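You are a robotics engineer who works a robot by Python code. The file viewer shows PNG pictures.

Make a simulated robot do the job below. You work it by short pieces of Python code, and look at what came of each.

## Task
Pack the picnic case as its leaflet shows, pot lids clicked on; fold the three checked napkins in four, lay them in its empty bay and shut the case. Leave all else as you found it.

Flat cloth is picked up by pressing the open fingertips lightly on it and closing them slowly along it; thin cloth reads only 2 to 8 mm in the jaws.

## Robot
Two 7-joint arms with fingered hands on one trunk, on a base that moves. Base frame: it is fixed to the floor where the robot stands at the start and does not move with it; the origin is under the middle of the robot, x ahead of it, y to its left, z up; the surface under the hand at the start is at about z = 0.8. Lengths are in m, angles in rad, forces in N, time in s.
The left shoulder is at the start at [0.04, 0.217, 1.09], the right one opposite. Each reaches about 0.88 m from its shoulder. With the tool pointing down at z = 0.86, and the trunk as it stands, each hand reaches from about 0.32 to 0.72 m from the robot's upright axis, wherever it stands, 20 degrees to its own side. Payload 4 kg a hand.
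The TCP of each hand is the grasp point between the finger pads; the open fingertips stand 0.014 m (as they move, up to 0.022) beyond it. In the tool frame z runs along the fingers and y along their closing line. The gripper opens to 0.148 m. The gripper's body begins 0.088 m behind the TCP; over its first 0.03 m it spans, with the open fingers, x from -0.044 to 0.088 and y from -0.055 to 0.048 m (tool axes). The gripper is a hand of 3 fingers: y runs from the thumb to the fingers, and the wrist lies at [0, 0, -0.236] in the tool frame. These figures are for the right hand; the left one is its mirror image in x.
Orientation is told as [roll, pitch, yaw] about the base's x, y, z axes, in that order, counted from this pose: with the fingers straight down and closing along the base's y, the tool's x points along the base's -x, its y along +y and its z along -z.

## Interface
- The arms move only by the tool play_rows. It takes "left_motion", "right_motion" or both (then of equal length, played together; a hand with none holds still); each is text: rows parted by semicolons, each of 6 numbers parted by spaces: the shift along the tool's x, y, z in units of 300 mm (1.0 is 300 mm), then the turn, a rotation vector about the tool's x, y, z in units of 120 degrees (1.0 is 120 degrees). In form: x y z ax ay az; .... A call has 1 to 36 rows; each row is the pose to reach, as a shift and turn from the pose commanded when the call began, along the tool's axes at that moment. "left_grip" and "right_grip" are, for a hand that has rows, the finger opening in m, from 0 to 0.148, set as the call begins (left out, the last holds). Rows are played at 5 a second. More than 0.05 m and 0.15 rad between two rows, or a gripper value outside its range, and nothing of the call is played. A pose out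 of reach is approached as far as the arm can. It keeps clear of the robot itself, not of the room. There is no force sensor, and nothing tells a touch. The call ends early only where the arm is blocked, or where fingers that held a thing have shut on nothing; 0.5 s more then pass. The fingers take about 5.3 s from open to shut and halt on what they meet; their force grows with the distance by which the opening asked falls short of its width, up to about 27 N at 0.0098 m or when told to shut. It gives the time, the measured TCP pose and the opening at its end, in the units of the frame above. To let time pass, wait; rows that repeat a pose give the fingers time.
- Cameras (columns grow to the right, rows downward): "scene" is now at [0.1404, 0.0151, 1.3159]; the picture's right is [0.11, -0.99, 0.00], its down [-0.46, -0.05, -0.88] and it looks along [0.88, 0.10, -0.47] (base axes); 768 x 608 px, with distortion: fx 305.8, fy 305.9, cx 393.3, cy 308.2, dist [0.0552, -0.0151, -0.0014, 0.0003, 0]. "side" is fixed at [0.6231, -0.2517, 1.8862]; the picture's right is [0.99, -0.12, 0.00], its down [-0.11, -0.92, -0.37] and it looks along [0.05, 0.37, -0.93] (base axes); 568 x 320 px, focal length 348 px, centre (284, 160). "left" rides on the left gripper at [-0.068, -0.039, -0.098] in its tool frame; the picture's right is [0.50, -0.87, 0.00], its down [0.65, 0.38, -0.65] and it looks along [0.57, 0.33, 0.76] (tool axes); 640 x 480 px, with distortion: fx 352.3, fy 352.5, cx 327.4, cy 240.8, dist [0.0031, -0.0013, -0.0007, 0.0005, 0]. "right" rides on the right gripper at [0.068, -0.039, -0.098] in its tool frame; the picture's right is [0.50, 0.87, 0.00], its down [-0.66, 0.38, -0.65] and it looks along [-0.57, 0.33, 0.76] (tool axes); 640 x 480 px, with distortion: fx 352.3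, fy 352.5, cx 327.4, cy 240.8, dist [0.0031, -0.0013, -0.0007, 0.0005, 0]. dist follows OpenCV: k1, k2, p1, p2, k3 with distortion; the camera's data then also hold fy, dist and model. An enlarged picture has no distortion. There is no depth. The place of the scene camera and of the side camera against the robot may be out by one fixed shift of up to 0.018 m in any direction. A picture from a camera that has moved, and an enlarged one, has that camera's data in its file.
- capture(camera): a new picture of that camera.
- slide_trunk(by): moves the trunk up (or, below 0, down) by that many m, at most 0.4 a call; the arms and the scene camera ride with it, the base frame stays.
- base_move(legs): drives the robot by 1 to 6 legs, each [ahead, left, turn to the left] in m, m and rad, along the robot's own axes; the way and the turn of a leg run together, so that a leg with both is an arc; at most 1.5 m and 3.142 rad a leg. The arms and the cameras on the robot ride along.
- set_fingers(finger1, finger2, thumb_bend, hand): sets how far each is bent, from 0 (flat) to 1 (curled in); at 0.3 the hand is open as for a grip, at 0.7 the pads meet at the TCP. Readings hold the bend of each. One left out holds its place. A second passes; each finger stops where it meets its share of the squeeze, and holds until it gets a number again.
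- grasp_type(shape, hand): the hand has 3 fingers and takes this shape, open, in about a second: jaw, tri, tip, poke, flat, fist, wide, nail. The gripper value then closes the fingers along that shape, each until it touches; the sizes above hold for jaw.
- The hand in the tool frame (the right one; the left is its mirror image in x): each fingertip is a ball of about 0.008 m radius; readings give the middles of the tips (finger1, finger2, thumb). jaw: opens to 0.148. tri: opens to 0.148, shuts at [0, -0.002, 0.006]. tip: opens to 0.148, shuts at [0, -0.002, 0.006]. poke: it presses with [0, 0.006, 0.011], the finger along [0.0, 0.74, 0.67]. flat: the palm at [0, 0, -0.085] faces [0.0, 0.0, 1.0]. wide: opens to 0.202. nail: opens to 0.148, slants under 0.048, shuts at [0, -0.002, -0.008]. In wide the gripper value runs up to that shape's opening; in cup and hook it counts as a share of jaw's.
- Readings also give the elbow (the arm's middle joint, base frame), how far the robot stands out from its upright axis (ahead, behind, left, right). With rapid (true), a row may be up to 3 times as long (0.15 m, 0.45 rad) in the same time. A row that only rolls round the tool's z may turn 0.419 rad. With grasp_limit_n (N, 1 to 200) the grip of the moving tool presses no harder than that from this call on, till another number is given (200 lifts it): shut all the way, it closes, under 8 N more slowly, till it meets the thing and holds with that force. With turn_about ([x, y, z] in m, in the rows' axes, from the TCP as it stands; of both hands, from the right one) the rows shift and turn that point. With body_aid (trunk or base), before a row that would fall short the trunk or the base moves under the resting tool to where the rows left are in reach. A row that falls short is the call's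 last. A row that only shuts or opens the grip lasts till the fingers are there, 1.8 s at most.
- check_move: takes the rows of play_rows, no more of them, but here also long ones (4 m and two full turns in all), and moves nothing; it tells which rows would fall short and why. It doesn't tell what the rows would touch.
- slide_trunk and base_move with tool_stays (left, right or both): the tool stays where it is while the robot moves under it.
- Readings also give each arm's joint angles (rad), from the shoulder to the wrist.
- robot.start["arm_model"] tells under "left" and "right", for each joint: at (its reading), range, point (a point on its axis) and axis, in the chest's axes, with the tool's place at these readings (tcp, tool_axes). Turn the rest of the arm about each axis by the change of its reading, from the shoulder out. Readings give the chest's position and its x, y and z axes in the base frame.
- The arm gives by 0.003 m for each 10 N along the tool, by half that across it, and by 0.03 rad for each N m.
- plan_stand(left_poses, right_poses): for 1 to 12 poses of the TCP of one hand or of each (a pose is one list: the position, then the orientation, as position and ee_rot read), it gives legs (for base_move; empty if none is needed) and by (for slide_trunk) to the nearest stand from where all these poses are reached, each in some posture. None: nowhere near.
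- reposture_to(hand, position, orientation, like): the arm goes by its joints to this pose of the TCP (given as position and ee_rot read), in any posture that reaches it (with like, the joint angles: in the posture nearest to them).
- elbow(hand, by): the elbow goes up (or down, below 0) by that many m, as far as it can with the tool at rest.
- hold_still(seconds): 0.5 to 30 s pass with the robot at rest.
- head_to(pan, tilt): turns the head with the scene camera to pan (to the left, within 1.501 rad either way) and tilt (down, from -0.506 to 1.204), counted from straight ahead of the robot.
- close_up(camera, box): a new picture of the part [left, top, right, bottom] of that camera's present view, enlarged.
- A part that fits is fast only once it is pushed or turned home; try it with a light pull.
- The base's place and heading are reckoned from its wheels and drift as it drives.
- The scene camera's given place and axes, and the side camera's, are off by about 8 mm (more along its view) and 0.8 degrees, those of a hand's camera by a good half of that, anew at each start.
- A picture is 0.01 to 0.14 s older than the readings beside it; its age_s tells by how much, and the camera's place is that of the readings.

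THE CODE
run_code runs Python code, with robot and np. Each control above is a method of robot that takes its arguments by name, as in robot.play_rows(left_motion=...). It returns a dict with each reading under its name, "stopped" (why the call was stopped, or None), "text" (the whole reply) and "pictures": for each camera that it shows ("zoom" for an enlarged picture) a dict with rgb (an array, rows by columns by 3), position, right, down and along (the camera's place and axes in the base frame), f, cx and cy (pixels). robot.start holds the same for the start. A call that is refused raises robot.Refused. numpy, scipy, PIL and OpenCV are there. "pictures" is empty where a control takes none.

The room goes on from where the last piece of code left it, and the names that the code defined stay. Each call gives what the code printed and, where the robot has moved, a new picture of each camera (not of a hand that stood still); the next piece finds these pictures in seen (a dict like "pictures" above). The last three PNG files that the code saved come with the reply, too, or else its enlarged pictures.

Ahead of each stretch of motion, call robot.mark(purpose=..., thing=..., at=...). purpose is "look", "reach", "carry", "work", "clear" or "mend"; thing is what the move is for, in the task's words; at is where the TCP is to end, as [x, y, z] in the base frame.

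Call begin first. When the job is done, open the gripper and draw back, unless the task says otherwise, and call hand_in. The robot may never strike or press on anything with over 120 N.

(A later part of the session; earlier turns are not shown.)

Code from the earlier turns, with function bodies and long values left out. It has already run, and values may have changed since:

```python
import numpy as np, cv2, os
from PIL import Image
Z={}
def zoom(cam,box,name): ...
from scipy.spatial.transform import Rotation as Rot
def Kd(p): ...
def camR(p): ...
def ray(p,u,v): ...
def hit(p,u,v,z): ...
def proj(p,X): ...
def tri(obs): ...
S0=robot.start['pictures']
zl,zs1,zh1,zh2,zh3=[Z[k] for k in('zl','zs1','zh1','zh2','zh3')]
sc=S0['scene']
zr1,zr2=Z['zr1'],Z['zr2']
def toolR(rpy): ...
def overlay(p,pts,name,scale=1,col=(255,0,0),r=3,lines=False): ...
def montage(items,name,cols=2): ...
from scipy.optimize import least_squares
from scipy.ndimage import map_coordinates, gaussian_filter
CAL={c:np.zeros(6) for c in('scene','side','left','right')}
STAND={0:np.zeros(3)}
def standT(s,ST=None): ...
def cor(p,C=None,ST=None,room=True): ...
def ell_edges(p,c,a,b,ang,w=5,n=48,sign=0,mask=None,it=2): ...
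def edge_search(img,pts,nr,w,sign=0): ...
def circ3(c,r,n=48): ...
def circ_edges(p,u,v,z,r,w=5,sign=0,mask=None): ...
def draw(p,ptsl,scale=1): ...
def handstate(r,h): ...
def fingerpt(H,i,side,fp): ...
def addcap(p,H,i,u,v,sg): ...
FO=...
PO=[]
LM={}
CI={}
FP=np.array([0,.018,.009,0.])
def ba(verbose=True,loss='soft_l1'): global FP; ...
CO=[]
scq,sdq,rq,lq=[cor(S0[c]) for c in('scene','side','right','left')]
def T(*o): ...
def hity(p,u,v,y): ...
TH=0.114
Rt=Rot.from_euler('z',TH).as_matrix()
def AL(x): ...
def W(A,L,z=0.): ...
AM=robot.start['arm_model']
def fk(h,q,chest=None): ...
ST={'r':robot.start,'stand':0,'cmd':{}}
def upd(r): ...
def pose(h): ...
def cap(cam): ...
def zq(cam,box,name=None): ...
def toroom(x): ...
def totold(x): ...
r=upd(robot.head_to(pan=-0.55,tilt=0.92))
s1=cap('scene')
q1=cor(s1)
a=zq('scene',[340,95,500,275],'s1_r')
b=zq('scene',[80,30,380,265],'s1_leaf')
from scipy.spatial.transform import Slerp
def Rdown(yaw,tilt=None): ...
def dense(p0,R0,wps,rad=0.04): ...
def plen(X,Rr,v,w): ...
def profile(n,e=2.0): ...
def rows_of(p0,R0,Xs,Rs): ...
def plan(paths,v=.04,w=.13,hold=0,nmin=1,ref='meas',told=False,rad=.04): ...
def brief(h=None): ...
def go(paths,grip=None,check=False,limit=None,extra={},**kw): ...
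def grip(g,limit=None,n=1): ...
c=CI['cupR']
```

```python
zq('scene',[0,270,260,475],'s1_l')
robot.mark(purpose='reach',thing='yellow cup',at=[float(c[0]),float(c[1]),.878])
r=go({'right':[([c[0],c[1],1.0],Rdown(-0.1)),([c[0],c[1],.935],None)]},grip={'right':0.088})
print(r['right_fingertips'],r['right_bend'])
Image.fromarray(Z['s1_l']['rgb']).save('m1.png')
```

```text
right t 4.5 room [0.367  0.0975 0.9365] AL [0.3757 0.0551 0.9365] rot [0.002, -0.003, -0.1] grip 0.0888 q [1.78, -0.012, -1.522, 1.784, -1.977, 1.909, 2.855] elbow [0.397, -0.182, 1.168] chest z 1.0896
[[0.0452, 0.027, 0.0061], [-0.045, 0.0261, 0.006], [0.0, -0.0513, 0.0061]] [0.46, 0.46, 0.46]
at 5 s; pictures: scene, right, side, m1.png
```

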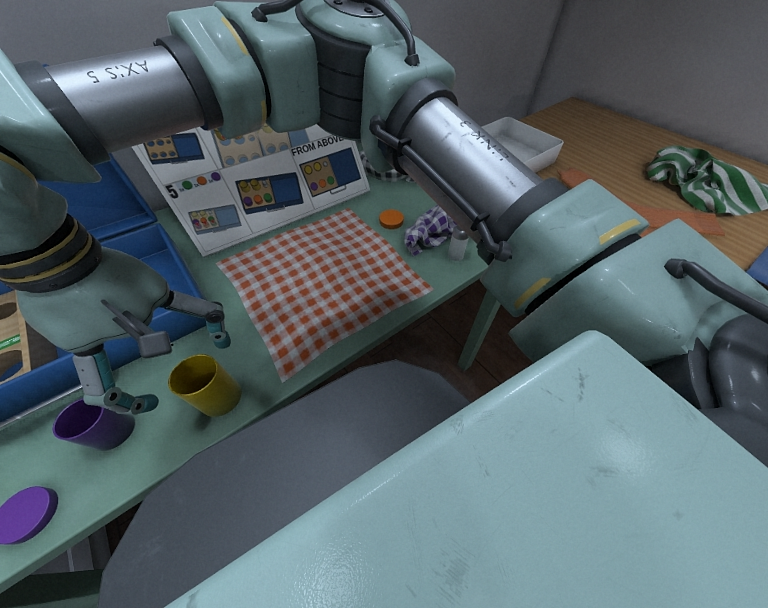

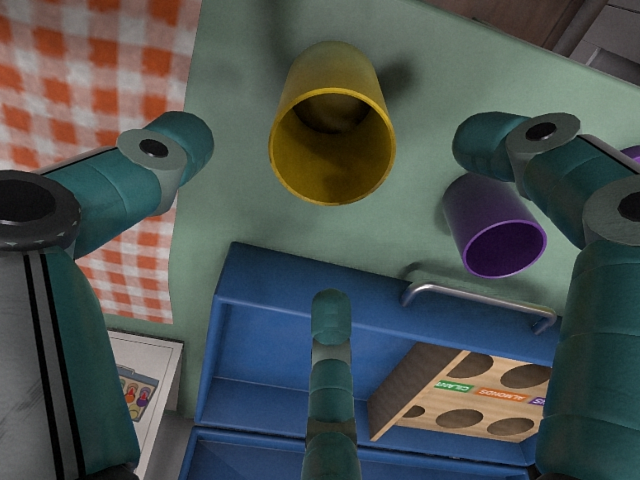

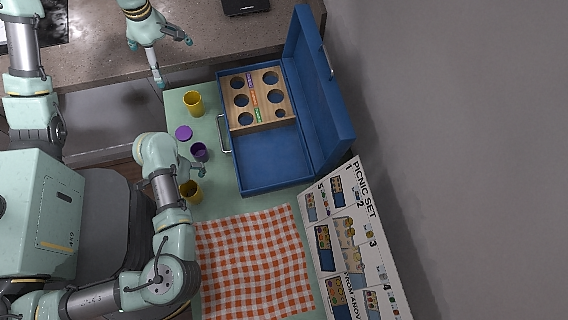

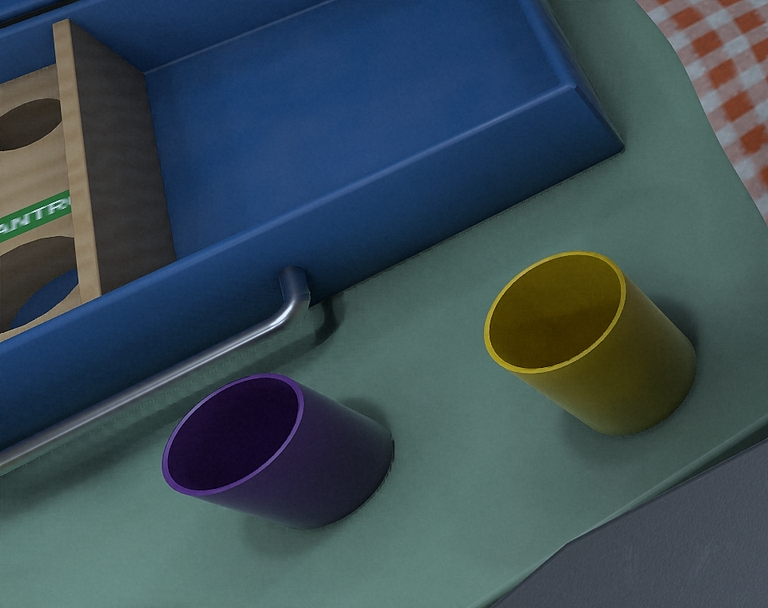

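```python
H1=handstate(ST['r'],'right')
h1=cap('right');Z['h1']=h1
a=zq('right',[240,30,440,220],'h1_cup');b=zq('right',[400,160,600,310],'h1_pot');c_=zq('right',[360,320,570,460],'h1_holes');d=zq('scene',[40,260,250,430],'s2_hand')
def addcirc(p,k,w=6,sign=0,mask=None,sg=.6,r=None):
    q=cor(p);c=CI[k];uv=proj(q,circ3(c[:3],r or c[3]));(cx,cy),(A,B),an=cv2.fitEllipse(uv.astype(np.float32))
    e=ell_edges(p,(cx,cy),A/2,B/2,np.radians(an),w=w,sign=sign,mask=mask);CO.append((p,k,e,sg));return e
n0=len(CO)
CO=[o for o in CO if o[1]!='potP'];CI['potP'][3]=.026
e1=addcirc(a,'cupR',w=14,sign=-1);e2=addcirc(b,'potP',w=12,sign=1)
e3=[addcirc(c_,k,w=8) for k in('holeC1','holeC2')]
e4=[addcirc(Z['s1_l'],'cupR',w=8,sign=-1)]
montage([draw(a,[e1,proj(cor(a),circ3(CI['cupR'][:3],.029,12))]),draw(b,[e2]),draw(c_,e3),draw(Z['s1_l'],e4)],'m1.png')
Image.fromarray(d['rgb']).save('m2.png')
```

```text
at 5 s; pictures: m1.png, m2.png
```

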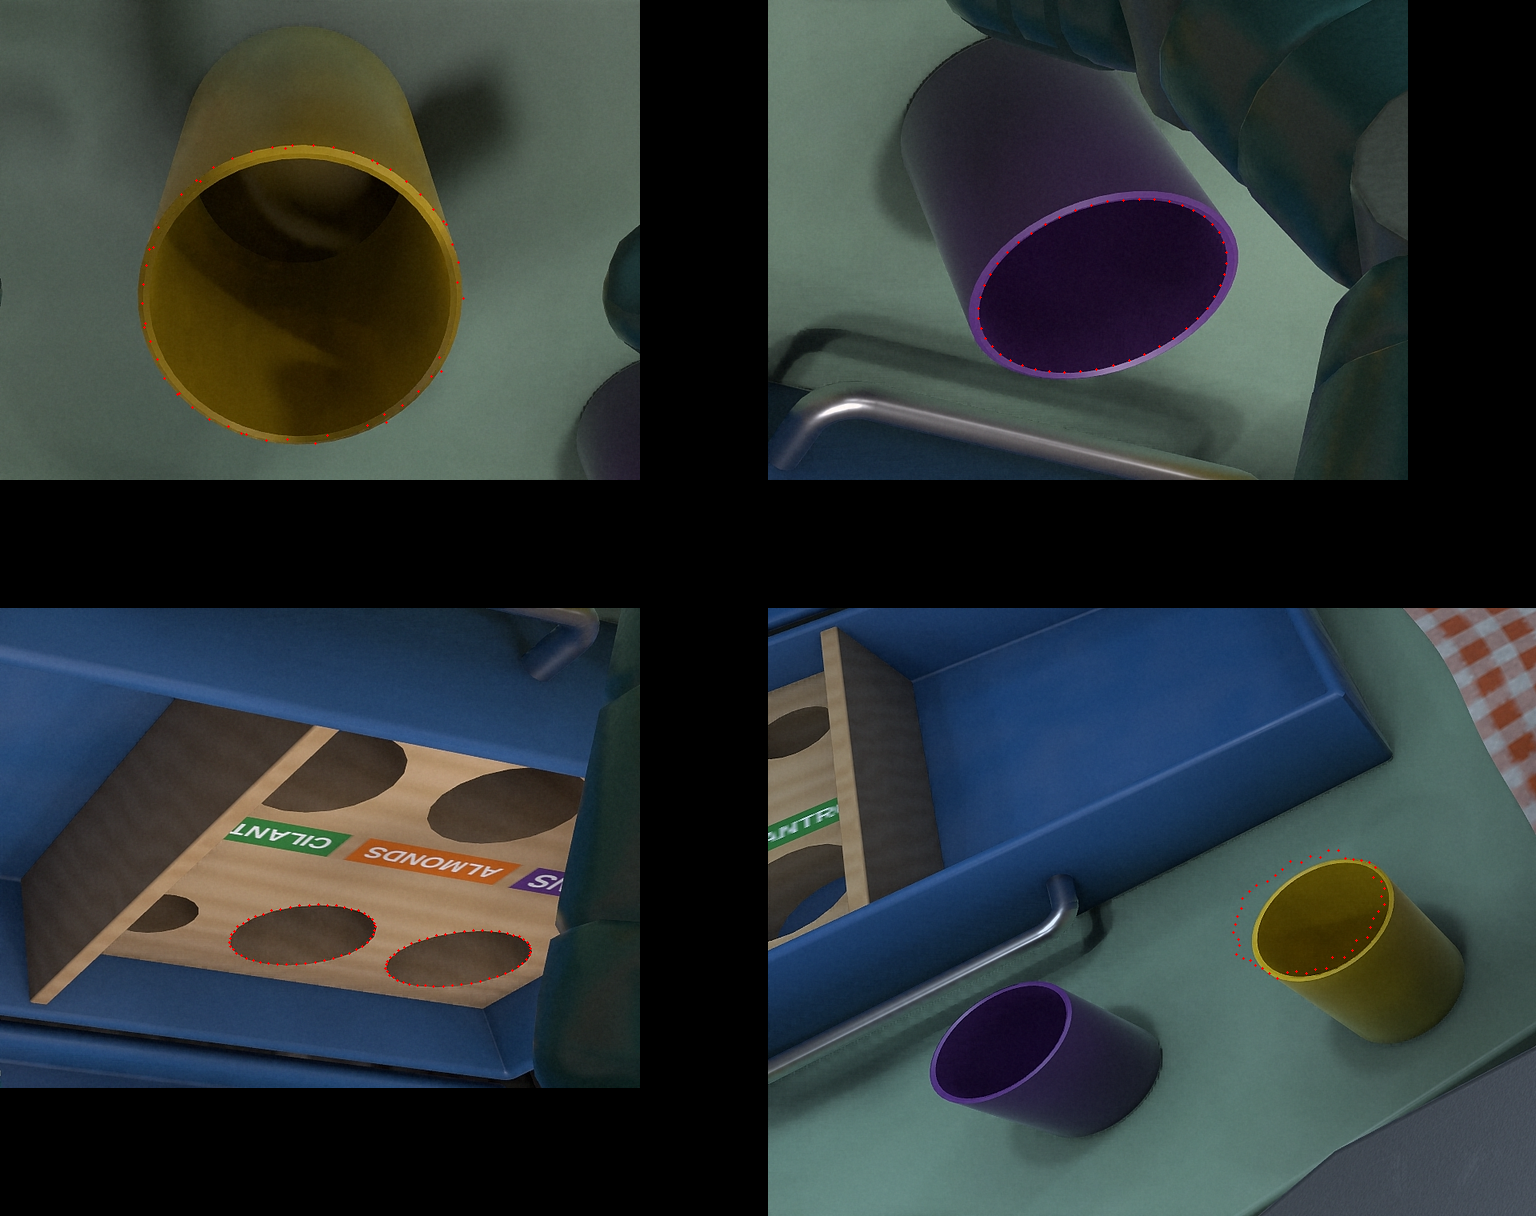

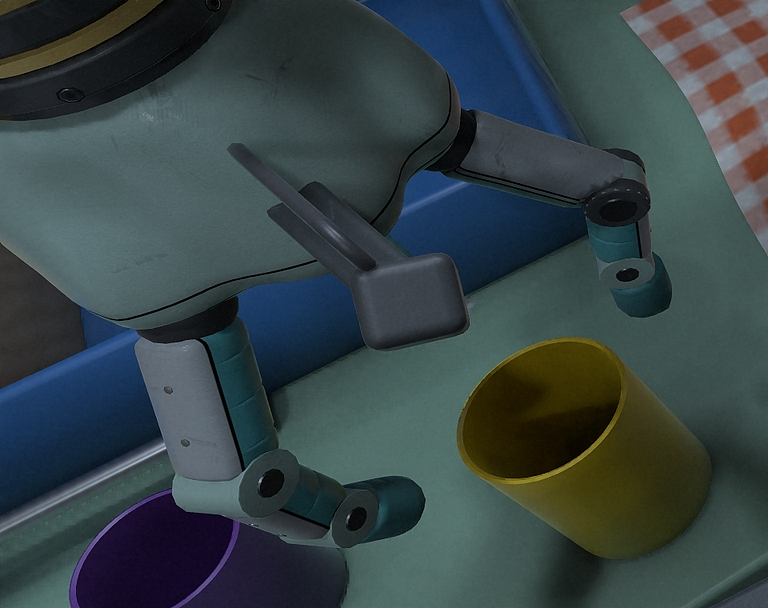

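```python
CO=[o for o in CO if o[1] not in('cupR','potP')]
PO=[o for o in PO if o[1] not in('cupR','potP','holeP','holeO','holeG','holeC1','holeC2','holeS','cupL','lidP') or o[0]['cam']=='side']
# side camera sees circle centres: tie them to the circles
SIDE=[o for o in PO if o[1] in CI];PO=[o for o in PO if o[1] not in CI]
CI['cupR'][3]=.0268;CI['potP'][3]=.0237
def addell(p,k,cx,cy,w=6,sign=1,sg=.6):
    q=cor(p);c=CI[k];uv=proj(q,circ3(c[:3],c[3]));(x,y),(A,B),an=cv2.fitEllipse(uv.astype(np.float32))
    e=ell_edges(p,(cx or x,cy or y),A/2,B/2,np.radians(an),w=w,sign=sign,it=3);CO.append((p,k,e,sg));return e
ims=[]
ims.append(draw(a,[addell(a,'cupR',301,298,w=8)]));ims.append(draw(b,[addell(b,'potP',335,286,w=8)]))
ims.append(draw(Z['s1_l'],[addell(Z['s1_l'],'cupR',555,312),addell(Z['s1_l'],'potP',233,435)]))
ims.append(draw(zl,[addell(zl,'cupR',None,None,w=3),addell(zl,'potP',None,None,w=3)]))
ims.append(draw(zh2,[addell(zh2,'cupR',None,None,w=3),addell(zh2,'potP',None,None,w=3)]))
montage(ims,'m1.png',cols=3)
PO+=[(Z['s1_l'],'divback',61,20.5,1.5),(c_,'divback',39,1002-608,1.5)]
def addpt(k,*o,sg=1.5):
    LM[k]=T(*o)[0]
    for p,u,v in o: PO.append((p,k,u,v,sg))
addpt('leafTL',(Z['s1_leaf'],32.5,141.5),(Z['zf1'],203,198),(S0['right'],207,403),sg=1.2)
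addpt('leafBR',(Z['s1_r'],212,316),(zr1,89,299),sg=1.5)
addpt('napBR',(Z['s1_r'],141,378),(sc,547,390),sg=1.5)
addpt('napBL',(Z['s1_leaf'],337,598),(d,621,13),(h1,172,324),(S0['right'],262,199),(sc,408,387),sg=1.5)
addpt('potOtop',(Z['s1_r'],340,86),(zr1,333,110));addpt('potGtop',(Z['s1_r'],226,110),(zr1,172,95))
CAL['srot']=np.zeros(3)
def cor(p,C=None,ST_=None,room=True):
    C=C or CAL; c=C[p['cam']]; R=camR(p)
    U,_,Vt=np.linalg.svd(R);R=U@Vt
    pos=np.array(p['position'],float)+R.T@c[:3]
    R2=Rot.from_rotvec(c[3:]).as_matrix()@R
    if p['cam']=='side': pos=pos+C['shift']
    if p['cam']=='scene':
        Rh=Rot.from_euler('z',p.get('heading',0.)).as_matrix()
        pos=pos+Rh@C['shift']*1.0+C.get('wshift',np.zeros(3))-Rh@C.get('wshift',np.zeros(3))
        R2=R2@Rot.from_rotvec(Rh@C['srot']).as_matrix().T
    if room and p['cam']!='side':
        Rs,ts=standT(p.get('stand',0),ST_); pos=Rs@pos+ts; R2=R2@Rs.T
    q=dict(p);q.update(position=pos,right=R2[0],down=R2[1],along=R2[2]); return q
CAL['wshift']=np.zeros(3)
def ba(verbose=1,loss='soft_l1',show=None):
    global FP
    cams=['scene','side','left','right'];ln=sorted({o[1] for o in PO});cn=sorted({o[1] for o in CO});sn=[s for s in STAND if s!=0]
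    x0=np.concatenate([CAL[c] for c in cams]+[CAL['shift'],CAL['srot'],CAL['wshift'],FP]+[STAND[s] for s in sn]+[LM[k] for k in ln]+[CI[k] for k in cn])
    def unpack(x):
        C={c:x[6*i:6*i+6] for i,c in enumerate(cams)};C['shift']=x[24:27];C['srot']=x[27:30];C['wshift']=x[30:33];fp=x[33:37];o=37
        S_={0:np.zeros(3)}
        for s in sn: S_[s]=x[o:o+3];o+=3
        L={}
        for k in ln: L[k]=x[o:o+3];o+=3
        Cc={}
        for k in cn: Cc[k]=x[o:o+4];o+=4
        return C,fp,S_,L,Cc
    rays={}
    for j,(p,k,e,sg) in enumerate(CO):
        K,d=Kd(p);xy=cv2.undistortPoints(e.reshape(-1,1,2).astype(float),K,d)[:,0];rays[j]=np.c_[xy,np.ones(len(xy))]
    def res(x,det=False):
        C,fp,S_,L,Cc=unpack(x);r=[];cache={};D=[]
        def cq(p):
            if id(p) not in cache: cache[id(p)]=cor(p,C,S_)
            return cache[id(p)]
        for p,H,i,s,u,v,sg in FO:
            Rs,ts=standT(p.get('stand',0),S_)
            e=(proj(cq(p),Rs@fingerpt(H,i,s,fp)+ts)[0]-[u,v]);r.append(e/sg);D.append(('F',p['cam'],i,s,e.round(1)))
        for p,k,u,v,sg in PO+SIDE:
            e=(proj(cq(p),L[k] if k in L else Cc[k][:3])[0]-[u,v]);r.append(e/sg);D.append(('P',p['cam'],k,e.round(1)))
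        for j,(p,k,e,sg) in enumerate(CO):
            q=cq(p);d=rays[j]@camR(q);c=Cc[k];X=q['position']+d*((c[2]-q['position'][2])/d[:,2])[:,None]
            dist=np.linalg.norm(c[:3]-q['position'])
            dd=(np.hypot(X[:,0]-c[0],X[:,1]-c[1])-c[3])
            sig=np.hypot(sg*dist/p['f'],.0003+.001*dist)
            r.append(dd/sig/np.sqrt(len(dd)/6));D.append(('C',p['cam'],p.get('stand',0),k,round(float(np.sqrt((dd**2).mean()))*1000,2),'mm'))
        if det: return D
        for c in cams:
            f=1 if c in('scene','side') else .6
            r.append(C[c]/(f*np.array([.005,.005,.009,.009,.009,.009])))
        r.append(C['shift']/.01);r.append(C['srot']/.006);r.append(C['wshift']/.02);r.append((fp-[0,.018,.009,0])/[.003,.005,.003,.0015])
        for s in sn: r.append(S_[s]/[.03,.03,.03])
        return np.concatenate(r)
    s=least_squares(res,x0,loss=loss,f_scale=2.,x_scale=0.01,max_nfev=15)
    C,fp,S_,L,Cc=unpack(s.x);CAL.update(C);FP=fp;STAND.update(S_);LM.update(L);CI.update(Cc)
    if verbose:
        print('cost',s.cost);print({k:v.round(4) for k,v in CAL.items()},FP,STAND)
        if verbose>1:
            for d in res(s.x,True):
                if d[0]=='C' or np.abs(d[-1]).max()>2: print(d)
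        for k in ln:
            if show is None or k in show: print(k,LM[k],AL(LM[k]))
        for k in cn:
            if show is None or k in show: print(k,CI[k],AL(CI[k][:3]))
ba(2)
p0,R0_,tips=H1
for n,o in {'thumb distal':[(h1,153,148),(d,626,275)],'thumb mid':[(h1,22,200),(d,617,210)],'f1 distal':[(h1,540,131),(d,355,518)]}.items():
    X,e=T(*o);print(n,R0_.T@(X-p0),e)
```

```text
cost 21.113371377371458
{'scene': array([-0.0012,  0.0072, -0.0112,  0.0115, -0.0016,  0.0114]), 'side': array([-0.0061, -0.0058, -0.0039, -0.0008, -0.002 ,  0.001 ]), 'left': array([-0.0009,  0.0019, -0.0006, -0.0042, -0.002 , -0.0003]), 'right': array([-0.    ,  0.0011,  0.0046,  0.0002,  0.0065,  0.0034]), 'shift': array([-0.0068,  0.0058, -0.0104]), 'srot': array([-0.0013, -0.0007, -0.0012]), 'wshift': array([ 0., -0.,  0.])} [-0.0033  0.0204  0.0087  0.0003] {0: array([0., 0., 0.])}
('F', 'right', 2, 1, array([4.1, 2.9]))
('F', 'right', 0, -1, array([-1.5, -8.2]))
('F', 'left', 0, 1, array([-2.4, -0.2]))
('F', 'left', 2, -1, array([-0.2,  3.6]))
('F', 'scene', 0, -1, array([-0.6,  2.9]))
('F', 'scene', 2, 1, array([ 0.6, -2.3]))
('F', 'right', 1, 1, array([-1.9,  2.2]))
('F', 'right', 1, -1, array([-4.4,  3.8]))
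('F', 'scene', 2, 0, array([-5. ,  1.3]))
('F', 'scene', 2, 0, array([-6.9,  0.8]))
('F', 'right', 1, 0, array([-3.9,  1.5]))
('F', 'left', 1, 0, array([ 2.8, -3.6]))
('C', 'scene', 0, 'holeP', 0.16, 'mm')
('C', 'right', 0, 'holeP', 0.12, 'mm')
('C', 'scene', 0, 'holeO', 0.14, 'mm')
('C', 'right', 0, 'holeO', 0.11, 'mm')
('C', 'scene', 0, 'holeG', 0.23, 'mm')
('C', 'right', 0, 'holeG', 0.18, 'mm')
('C', 'scene', 0, 'holeC1', 0.25, 'mm')
('C', 'right', 0, 'holeC1', 0.18, 'mm')
('C', 'scene', 0, 'holeC2', 0.25, 'mm')
('C', 'right', 0, 'holeC2', 0.17, 'mm')
('C', 'scene', 0, 'holeS', 0.2, 'mm')
('C', 'right', 0, 'holeS', 0.22, 'mm')
('C', 'scene', 0, 'cupL', 0.11, 'mm')
('C', 'left', 0, 'cupL', 0.05, 'mm')
('C', 'scene', 0, 'lidP', 0.28, 'mm')
('C', 'left', 0, 'lidP', 0.28, 'mm')
('C', 'right', 0, 'holeC1', 0.19, 'mm')
('C', 'right', 0, 'holeC2', 0.16, 'mm')
('C', 'right', 0, 'cupR', 0.12, 'mm')
('C', 'right', 0, 'potP', 0.06, 'mm')
('C', 'scene', 0, 'cupR', 0.14, 'mm')
('C', 'scene', 0, 'potP', 0.12, 'mm')
('C', 'scene', 0, 'cupR', 0.25, 'mm')
('C', 'scene', 0, 'potP', 0.14, 'mm')
('C', 'right', 0, 'cupR', 0.07, 'mm')
('C', 'right', 0, 'potP', 0.14, 'mm')
caseFLtop [0.4649 0.525  0.8623] [0.5216 0.4687 0.8623]
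caseFRbot [0.5173 0.0716 0.8021] [0.5221 0.0123 0.8021]
caseFRtop [0.5199 0.0728 0.863 ] [0.5248 0.0131 0.863 ]
divback [0.7188 0.3167 0.8599] [0.7501 0.2329 0.8599]
leafBR [ 0.7412 -0.3613  0.8011] [ 0.6952 -0.4433  0.8011]
leafTL [0.8245 0.0711 1.0696] [ 0.8272 -0.0231  1.0696]
napBL [0.6607 0.041  0.8035] [ 0.6611 -0.0344  0.8035]
napBR [ 0.7206 -0.2892  0.7837] [ 0.6831 -0.3693  0.7837]
potGtop [ 0.9127 -0.47    0.8607] [ 0.8533 -0.5708  0.8607]
potOtop [ 0.9101 -0.581   0.8582] [ 0.8381 -0.6808  0.8582]
tablecorner [0.2602 0.5122 0.7947] [0.3168 0.4793 0.7947]
cupL [0.3853 0.4135 0.8826 0.0291] [0.4298 0.367  0.8826]
cupR [0.3672 0.0973 0.8843 0.0269] [0.3759 0.0549 0.8843]
holeC1 [0.6552 0.495  0.8357 0.0302] [0.7073 0.4172 0.8357]
holeC2 [0.6646 0.4176 0.8356 0.0302] [0.7078 0.3393 0.8356]
holeG [0.5532 0.3402 0.8353 0.0272] [0.5883 0.2751 0.8353]
holeO [0.5443 0.4146 0.8353 0.0272] [0.5879 0.35   0.8353]
holeP [0.5353 0.4889 0.8354 0.0272] [0.5874 0.4249 0.8354]
holeS [0.6731 0.3485 0.8354 0.0182] [0.7083 0.2697 0.8354]
lidP [0.3367 0.3255 0.8102 0.0285] [0.3716 0.2851 0.8102]
potP [0.3945 0.2335 0.8612 0.024 ] [0.4185 0.1871 0.8612]
thumb distal [ 0.0096 -0.0564 -0.0162] [0.0002, 0.0002]
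thumb mid [ 0.0097 -0.0666 -0.0467] [0.0001, 0.0001]
f1 distal [ 0.0588  0.0242 -0.0118] [0.0002, 0.0002]
at 5 s; pictures: none, as the robot has not moved
```

```python
c=CI['cupR']
r=go({'right':[([c[0],c[1],.876],Rdown(-0.1))]},grip={'right':0.07},v=.025)
r=grip({'right':0.045},limit=10,n=2)
```

```text
right t 6.0 room [0.3664 0.0968 0.8767] AL [0.375  0.0545 0.8767] rot [-0.002, 0.0, -0.099] grip 0.0701 q [1.672, -0.014, -1.599, 1.813, -2.063, 1.838, 2.915] elbow [0.403, -0.181, 1.127] chest z 1.0896
right t 6.9 room [0.3669 0.0969 0.8761] AL [0.3755 0.0545 0.8761] rot [-0.002, 0.0, -0.099] grip 0.0542 q [1.672, -0.014, -1.599, 1.812, -2.065, 1.838, 2.915] elbow [0.403, -0.181, 1.126] chest z 1.0895
right tips [[0.0303, 0.0167, 0.0047], [-0.0296, 0.0172, 0.0051], [0.0, -0.0339, 0.006]] bend [0.56, 0.56, 0.55]
at 7 s; pictures: scene, right, side
```

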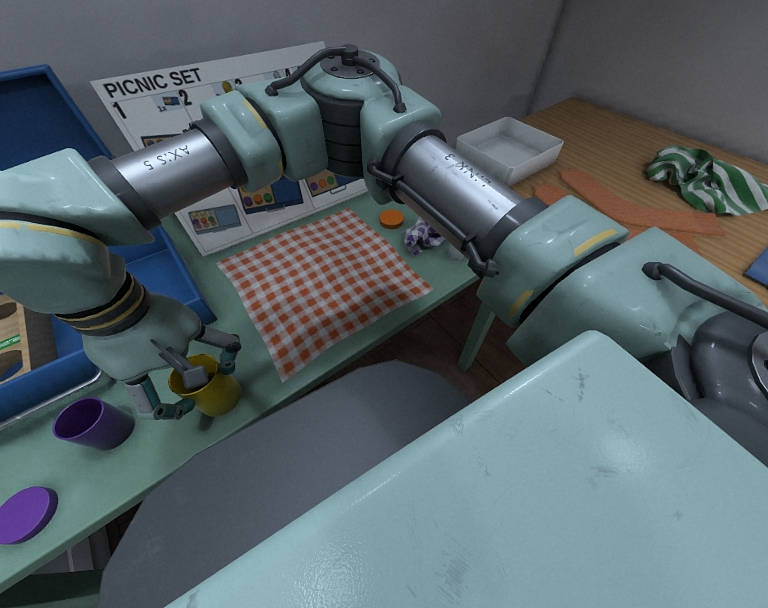

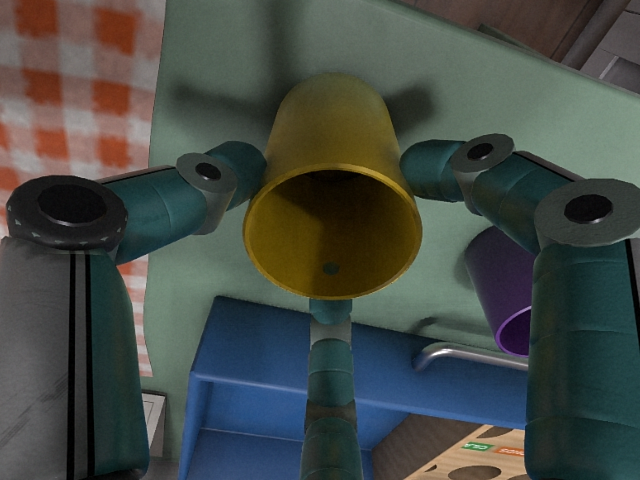

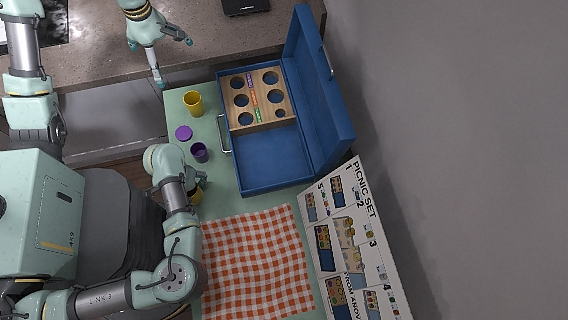

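```python
def basepose():
    x,y,a=ST['r']['robot x, y, heading'];p=toroom([x,y,0]);return p,a+STAND[ST['stand']][2]
def twist(d,w):
    if abs(w)<1e-6: return np.array(d,float)
    return Rot.from_euler('z',-w/2).as_matrix()[:2,:2]@np.array(d)*(w/2)/np.sin(w/2)
def newstand():
    s=max(STAND)+1;STAND[s]=STAND[ST['stand']].copy();ST['stand']=s;ST['cmd']={};return s
def tag(p,cam):
    p['cam']=cam;p['stand']=ST['stand'];p['heading']=ST['r']['robot x, y, heading'][2]+0.006;return p
def cap(cam): return tag(robot.capture(camera=cam)['pictures'][cam],cam)
def zq(cam,box,name=None):
    p=tag(robot.close_up(camera=cam,box=[int(b) for b in box])['pictures']['zoom'],cam)
    if name: Z[name]=p
    return p
Z['held1']=zq('right',[225,50,440,315])
robot.mark(purpose='carry',thing='yellow cup',at=[0.655,0.495,0.883])
r=go({'right':[([c[0],c[1],.95],None),([.49,-.02,1.02],Rdown(-0.2))]},rad=.05)
p,a0=basepose();tgt=W(.035,.16);d=Rot.from_euler('z',-a0).as_matrix()@(tgt-p);w=TH+.85-a0
d2=np.array([0,.03]);legs=[[float(d[0]),float(d[1]-.03),0.],[*map(float,twist(d2,w)),float(w)]];print(legs,tgt)
r=upd(robot.base_move(legs=legs));newstand();print(r['text'])
```

```text
right t 9.2 room [ 0.4896 -0.0207  1.0198] AL [ 0.4841 -0.0763  1.0198] rot [0.0, 0.009, -0.199] grip 0.0542 q [1.957, 0.248, -1.613, 1.499, -1.871, 2.023, 2.356] elbow [0.375, -0.277, 1.225] chest z 1.0895
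[[0.014799163459815075, 0.1322345234204875, 0.0], [0.014549999999999999, 0.027610016527269566, 0.97]] [0.0166 0.1629 0.    ]
t: 13.3
left_position: [-0.0817, 0.6774, 1.1534]
left_ee_rot: [-0.002, 0.003, 0.972]
left_grip_width: 0.1478
left_shape: jaw
left_bend: [0.3, 0.3, 0.3]
left_fingertips: [[-0.0714, 0.041, 0.0057], [0.0707, 0.0409, 0.006], [-0.0003, -0.082, 0.0056]]
left_joint angles: [-0.175, 2.325, 0.522, 1.726, -1.485, 2.056, -1.794]
left_elbow: [-0.314, 0.522, 1.343]
right_position: [0.3083, 0.5578, 1.0195]
right_ee_rot: [0.0, 0.0, 0.771]
right_grip_width: 0.0543
right_shape: jaw
right_bend: [0.56, 0.56, 0.55]
right_fingertips: [[0.0293, 0.0166, 0.0049], [-0.0296, 0.0172, 0.0051], [0.0, -0.0339, 0.006]]
right_joint angles: [1.957, 0.248, -1.613, 1.504, -1.876, 2.019, 2.361]
right_elbow: [0.455, 0.318, 1.225]
trunk travel left (down, up): [-0.26, 0.246]
robot x, y, heading: [0.0159, 0.1674, 0.972]
stands out: [0.56, 0.28, 0.56, 0.34]
chest position: [0.0161, 0.1685, 1.0895]
chest axes: [[0.563, 0.8264, -0.0043], [-0.8264, 0.563, -0.0012], [0.0014, 0.0042, 1.0]]
head pan, tilt: [-0.548, 0.918]
at 13 s; pictures: scene, right, left, side, 049_zoom.png
```

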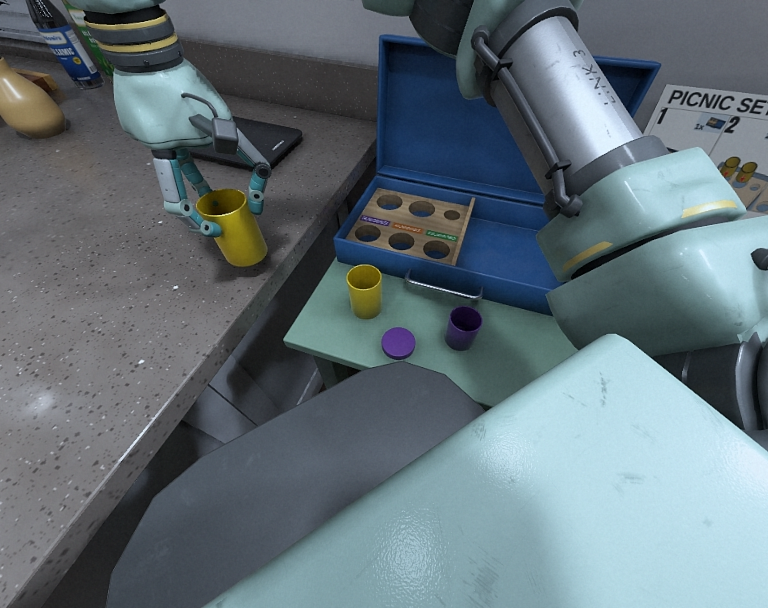

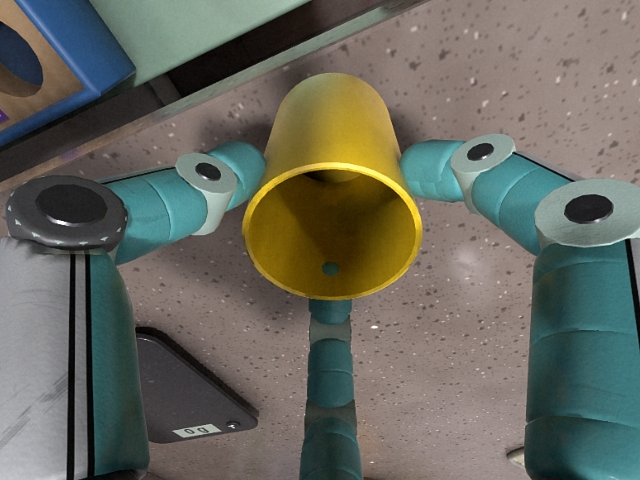

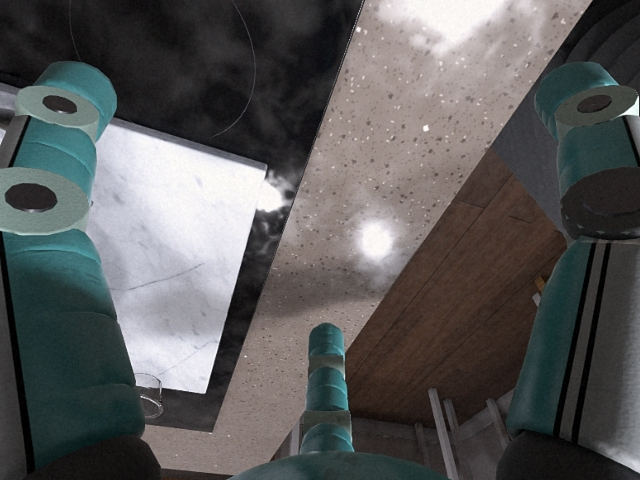

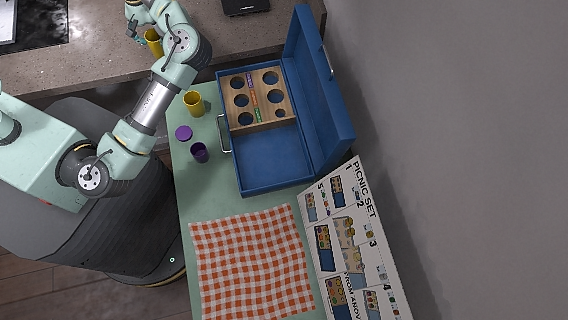

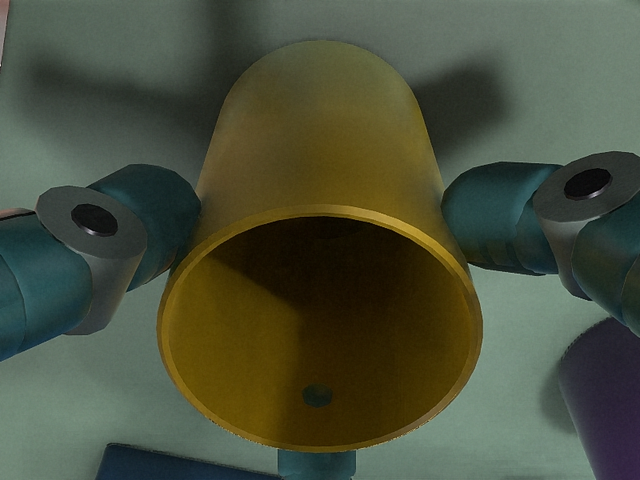

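```python
HOLES=['holeP','holeO','holeG','holeC1','holeC2','holeS']
s=zq('scene',[325,170,505,370],'s3')
Image.fromarray(np.array(draw(s,[proj(cor(s),circ3(CI[k][:3],CI[k][3])) for k in HOLES+['cupL','potP','lidP']]))).save('m1.png')
```

```text
at 13 s; pictures: m1.png
```

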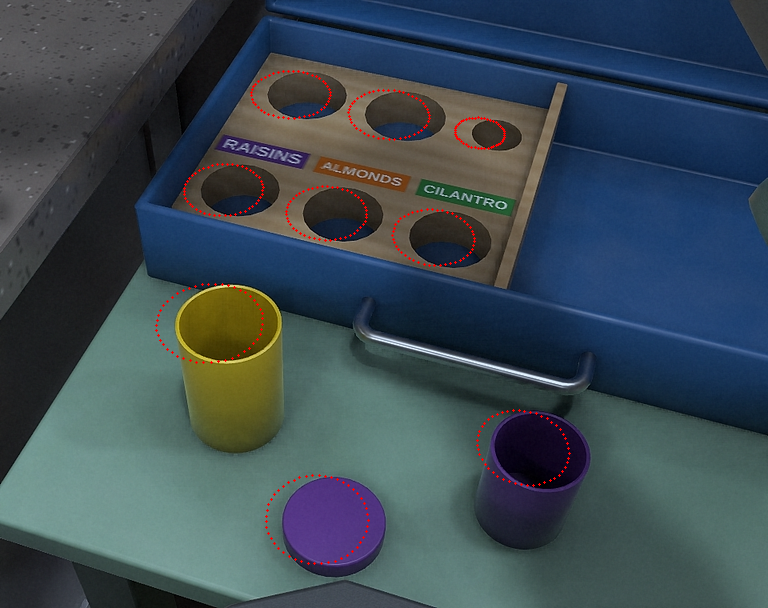

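```python
s3full=cap('scene')
def cor(p,C=None,ST_=None,room=True):
    C=C or CAL; c=C[p['cam']]; R=camR(p)
    U,_,Vt=np.linalg.svd(R);R=U@Vt
    pos=np.array(p['position'],float)+R.T@c[:3]
    R2=Rot.from_rotvec(c[3:]).as_matrix()@R
    if p['cam'] in('side','scene'): pos=pos+C['shift']
    if p['cam']=='scene':
        Rh=Rot.from_euler('z',p.get('heading',0.)).as_matrix()
        R2=R2@Rot.from_rotvec(Rh@C['srot']).as_matrix().T
    if room and p['cam']!='side':
        Rs,ts=standT(p.get('stand',0),ST_); pos=Rs@pos+ts; R2=R2@Rs.T
    q=dict(p);q.update(position=pos,right=R2[0],down=R2[1],along=R2[2]); return q
def reg(p,obs,zs=None):
    """first guess of the stand from hole centres"""
    s=p['stand']
    def f(x):
        S_=dict(STAND);S_[s]=x;q=cor(p,None,S_)
        return np.r_[np.concatenate([proj(q,CI[k][:3] if k in CI else LM[k])[0]-[u,v] for k,u,v in obs]),x/[.05,.05,.05]]
    r=least_squares(f,STAND[s],x_scale=.01);STAND[s]=r.x;print('stand',s,r.x,np.abs(r.fun[:-3]).max())
reg(s,[('holeC1',307,95),('holeC2',405,116),('holeS',496,135),('holeP',240,190),('holeO',343,214),('holeG',450,239),('potP',540,451)])
es=[addcirc(s,k,w=4) for k in HOLES]+[addcirc(s,'cupL',w=4,sign=-1),addcirc(s,'potP',w=4,sign=1)]
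draw(s,es).save('m1.png')
robot.mark(purpose='carry',thing='yellow cup',at=[0.655,0.495,0.883])
c=CI['holeC1']
YC=0.46
go({'right':[([.56,c[1]+.01,.985],Rdown(YC)),([c[0],c[1],.975],None),([c[0],c[1],.935],None)]},check=True)
```

```text
stand 1 [-0.0009 -0.0035  0.0104] 0.4466329091789021
12 rows: every row is in reach
right fingertips at the last pose, as now bent (base frame): [[0.627, 0.494, 0.93], [0.68, 0.52, 0.93], [0.675, 0.461, 0.929]]
at 13 s; pictures: scene, side, m1.png
```

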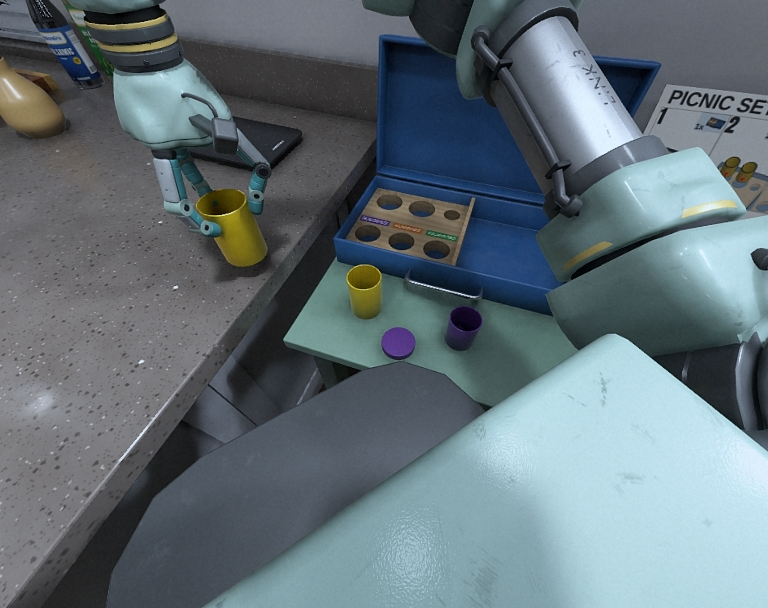

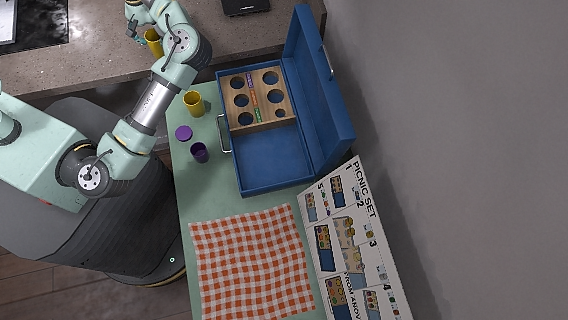

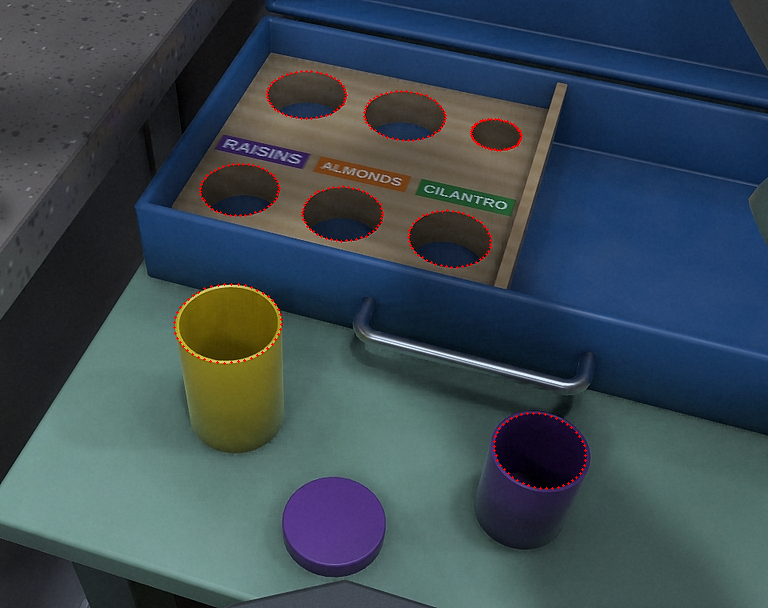

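```python
r=go({'right':[([.48,.505,1.01],Rdown(.6)),([c[0],c[1],.975],Rdown(YC)),([c[0],c[1],.932],None)]})
hp=zq('right',[200,0,470,310],'hc1')
draw(hp,[proj(cor(hp),circ3(c[:3],c[3]))],scale=2).save('m1.png')
```

```text
right t 16.8 room [0.6555 0.4948 0.9315] AL [0.7075 0.417  0.9315] rot [0.004, 0.0, 0.454] grip 0.0538 q [1.813, 0.581, -1.864, 0.864, -1.934, 1.922, 1.724] elbow [0.539, 0.235, 1.159] chest z 1.0895
at 17 s; pictures: scene, right, side, m1.png
```

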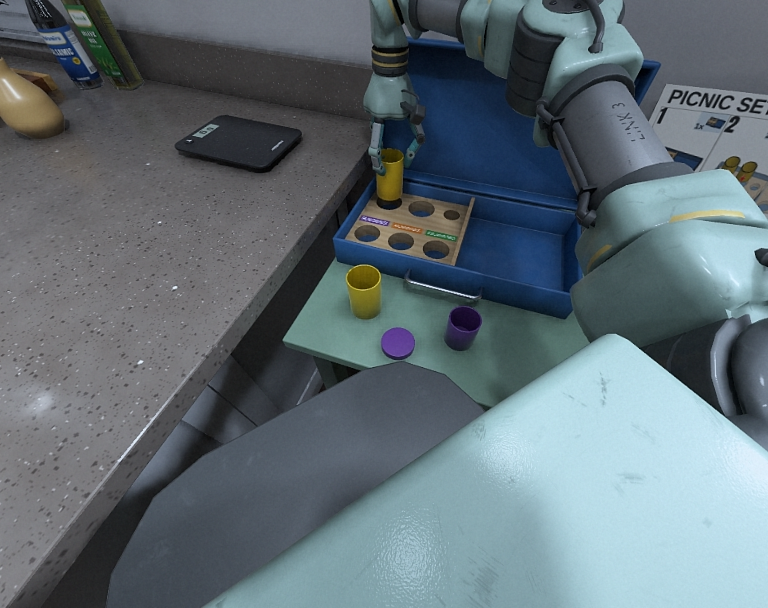

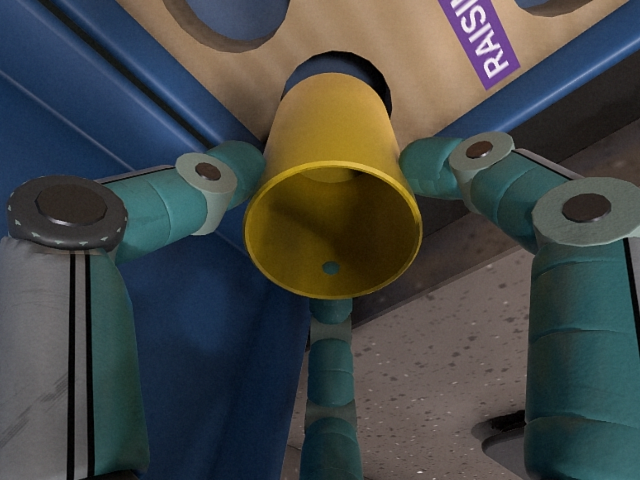

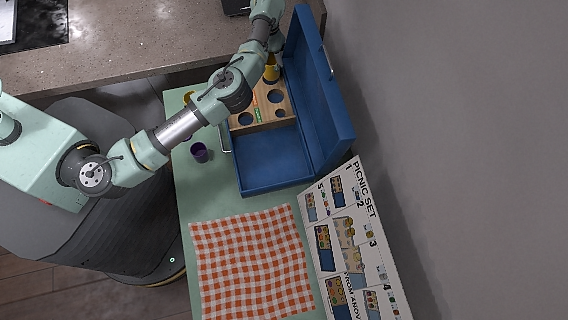

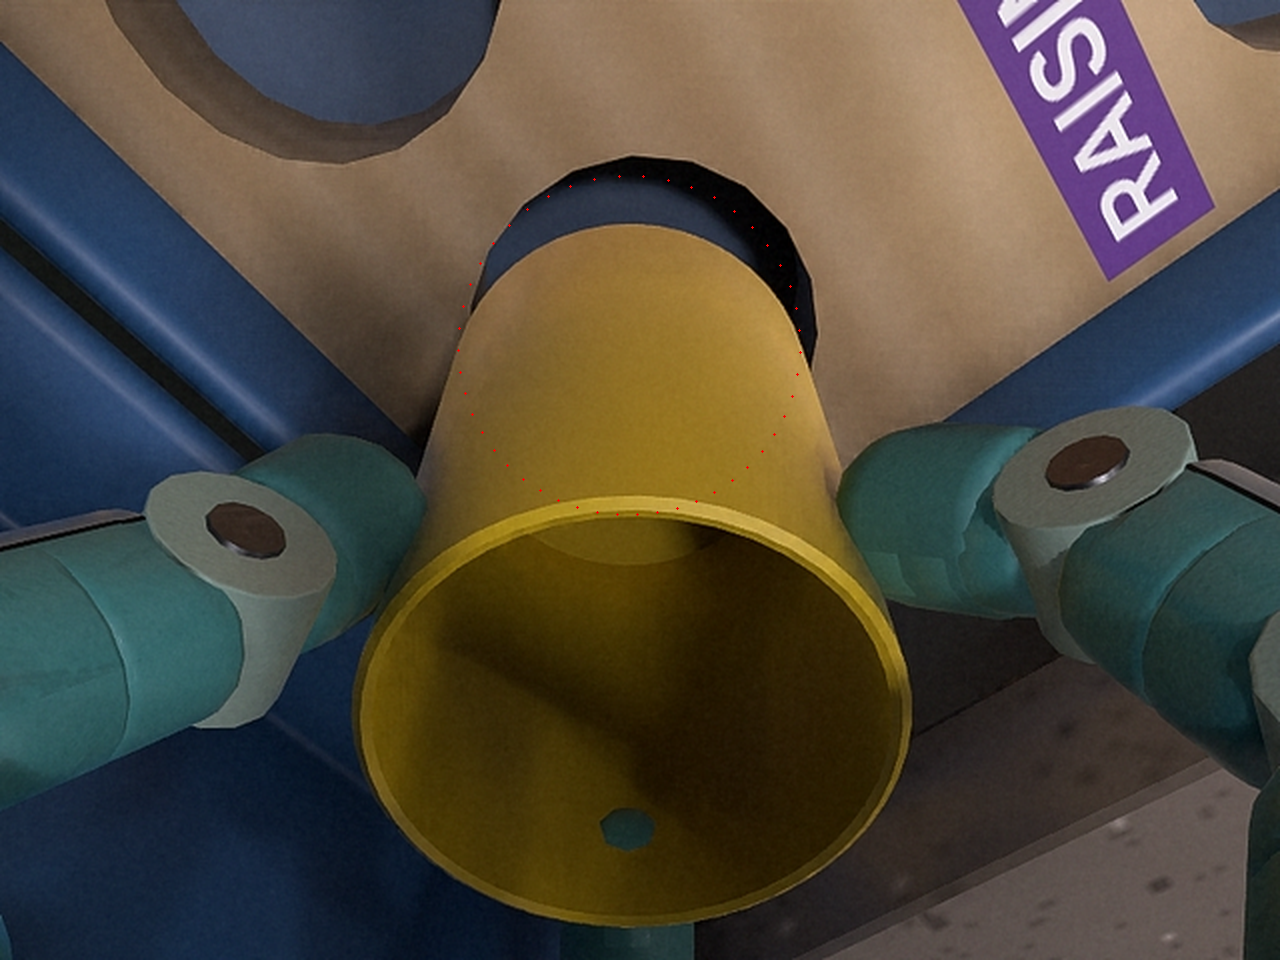

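```python
def arcfit(p,c,r,a0=-180,a1=180,w=10,sign=0,free=False,n=40,it=3,mask=None):
    """circle in the plane z=c[2]; angles in degrees counted from the direction toward the camera (+ = counterclockwise from above)"""
    q=cor(p);img=gaussian_filter(p['rgb'].astype(float),(0.8,0.8,0));c=np.array(c[:3],float);Hh,Ww=img.shape[:2]
    K,d=Kd(p)
    for _ in range(it):
        b=np.arctan2(*(q['position']-c)[[1,0]]);t=b+np.radians(np.linspace(a0,a1,n))
        u=np.stack([np.cos(t),np.sin(t),0*t],1);pts=proj(q,c+r*u)
        tg=proj(q,c+r*np.stack([np.cos(t+.01),np.sin(t+.01),0*t],1))-pts;nr=np.c_[tg[:,1],-tg[:,0]];nr/=np.linalg.norm(nr,axis=1)[:,None]
        nr*=np.sign(((proj(q,c+1.05*r*u)-pts)*nr).sum(1))[:,None]
        ok=(pts[:,0]>3)&(pts[:,0]<Ww-4)&(pts[:,1]>3)&(pts[:,1]<Hh-4)
        if mask is not None: ok&=mask(pts)
        e=edge_search(img,pts[ok],nr[ok],w,sign)
        xy=cv2.undistortPoints(e.reshape(-1,1,2),K,d)[:,0];D=np.c_[xy,np.ones(len(xy))]@camR(q);X=q['position']+D*((c[2]-q['position'][2])/D[:,2])[:,None]
        f=lambda x:np.hypot(X[:,0]-x[0],X[:,1]-x[1])-(x[2] if free else r)
        s=least_squares(f,[c[0],c[1],r],loss='cauchy',f_scale=.0003,x_scale=.001)
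        c[:2]=s.x[:2];r=s.x[2] if free else r;w=max(3,w/2)
    keep=np.abs(s.fun)<.0007
    return c,r,e[keep],float(np.sqrt((s.fun[keep]**2).mean())),keep.mean()
def rep(n,f,ref=None): print(n,f[0],'r %.4f rms %.2fmm in %.2f'%(f[1],f[3]*1e3,f[4]),'' if ref is None else ((f[0]-ref[:3])*1e3).round(1));return f
pt=toroom(pose('right')[0])
fh=rep('hole',arcfit(hp,CI['holeC1'],.0302,-75,80,w=14,sign=1),CI['holeC1'])
rep('holefree',arcfit(hp,fh[0],.0302,-80,85,w=4,sign=1,free=True),CI['holeC1'])
f2=rep('C2',arcfit(hp,CI['holeC2'][:3]+fh[0]-CI['holeC1'][:3],.0302,w=5,sign=1,n=80),CI['holeC2'])
for dz in(.0075,.0065,.0055):
    fr=rep('rim',arcfit(hp,pt+[0,0,dz],.0269,w=8,sign=1,free=True),pt)
fb=rep('bottom',arcfit(hp,pt-[0,0,.0795],.029,-60,60,w=8),pt)
rep('bottom free',arcfit(hp,fb[0],.029,-70,70,w=4,free=True),pt)
draw(hp,[fh[2],f2[2],fr[2],fb[2]],2).save('m1.png')
```

```text
hole [0.6518 0.4939 0.8357] r 0.0302 rms 0.13mm in 1.00 [-3.5 -1.1  0. ]
holefree [0.6518 0.4939 0.8357] r 0.0302 rms 0.13mm in 0.95 [-3.4 -1.1  0. ]
C2 [0.6609 0.4166 0.8356] r 0.0302 rms 0.12mm in 1.00 [-3.7 -1.1  0. ]
rim [0.6551 0.4955 0.939 ] r 0.0278 rms 0.24mm in 0.90 [-0.4  0.7  7.5]
rim [0.6561 0.4959 0.938 ] r 0.0276 rms 0.10mm in 1.00 [0.7 1.1 6.5]
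rim [0.6566 0.4967 0.937 ] r 0.0279 rms 0.10mm in 1.00 [1.1 1.9 5.5]
bottom [0.656  0.4959 0.852 ] r 0.0290 rms 0.16mm in 1.00 [  0.6   1.1 -79.5]
bottom free [0.6566 0.4968 0.852 ] r 0.0299 rms 0.03mm in 1.00 [  1.1   2.  -79.5]
at 17 s; pictures: m1.png
```

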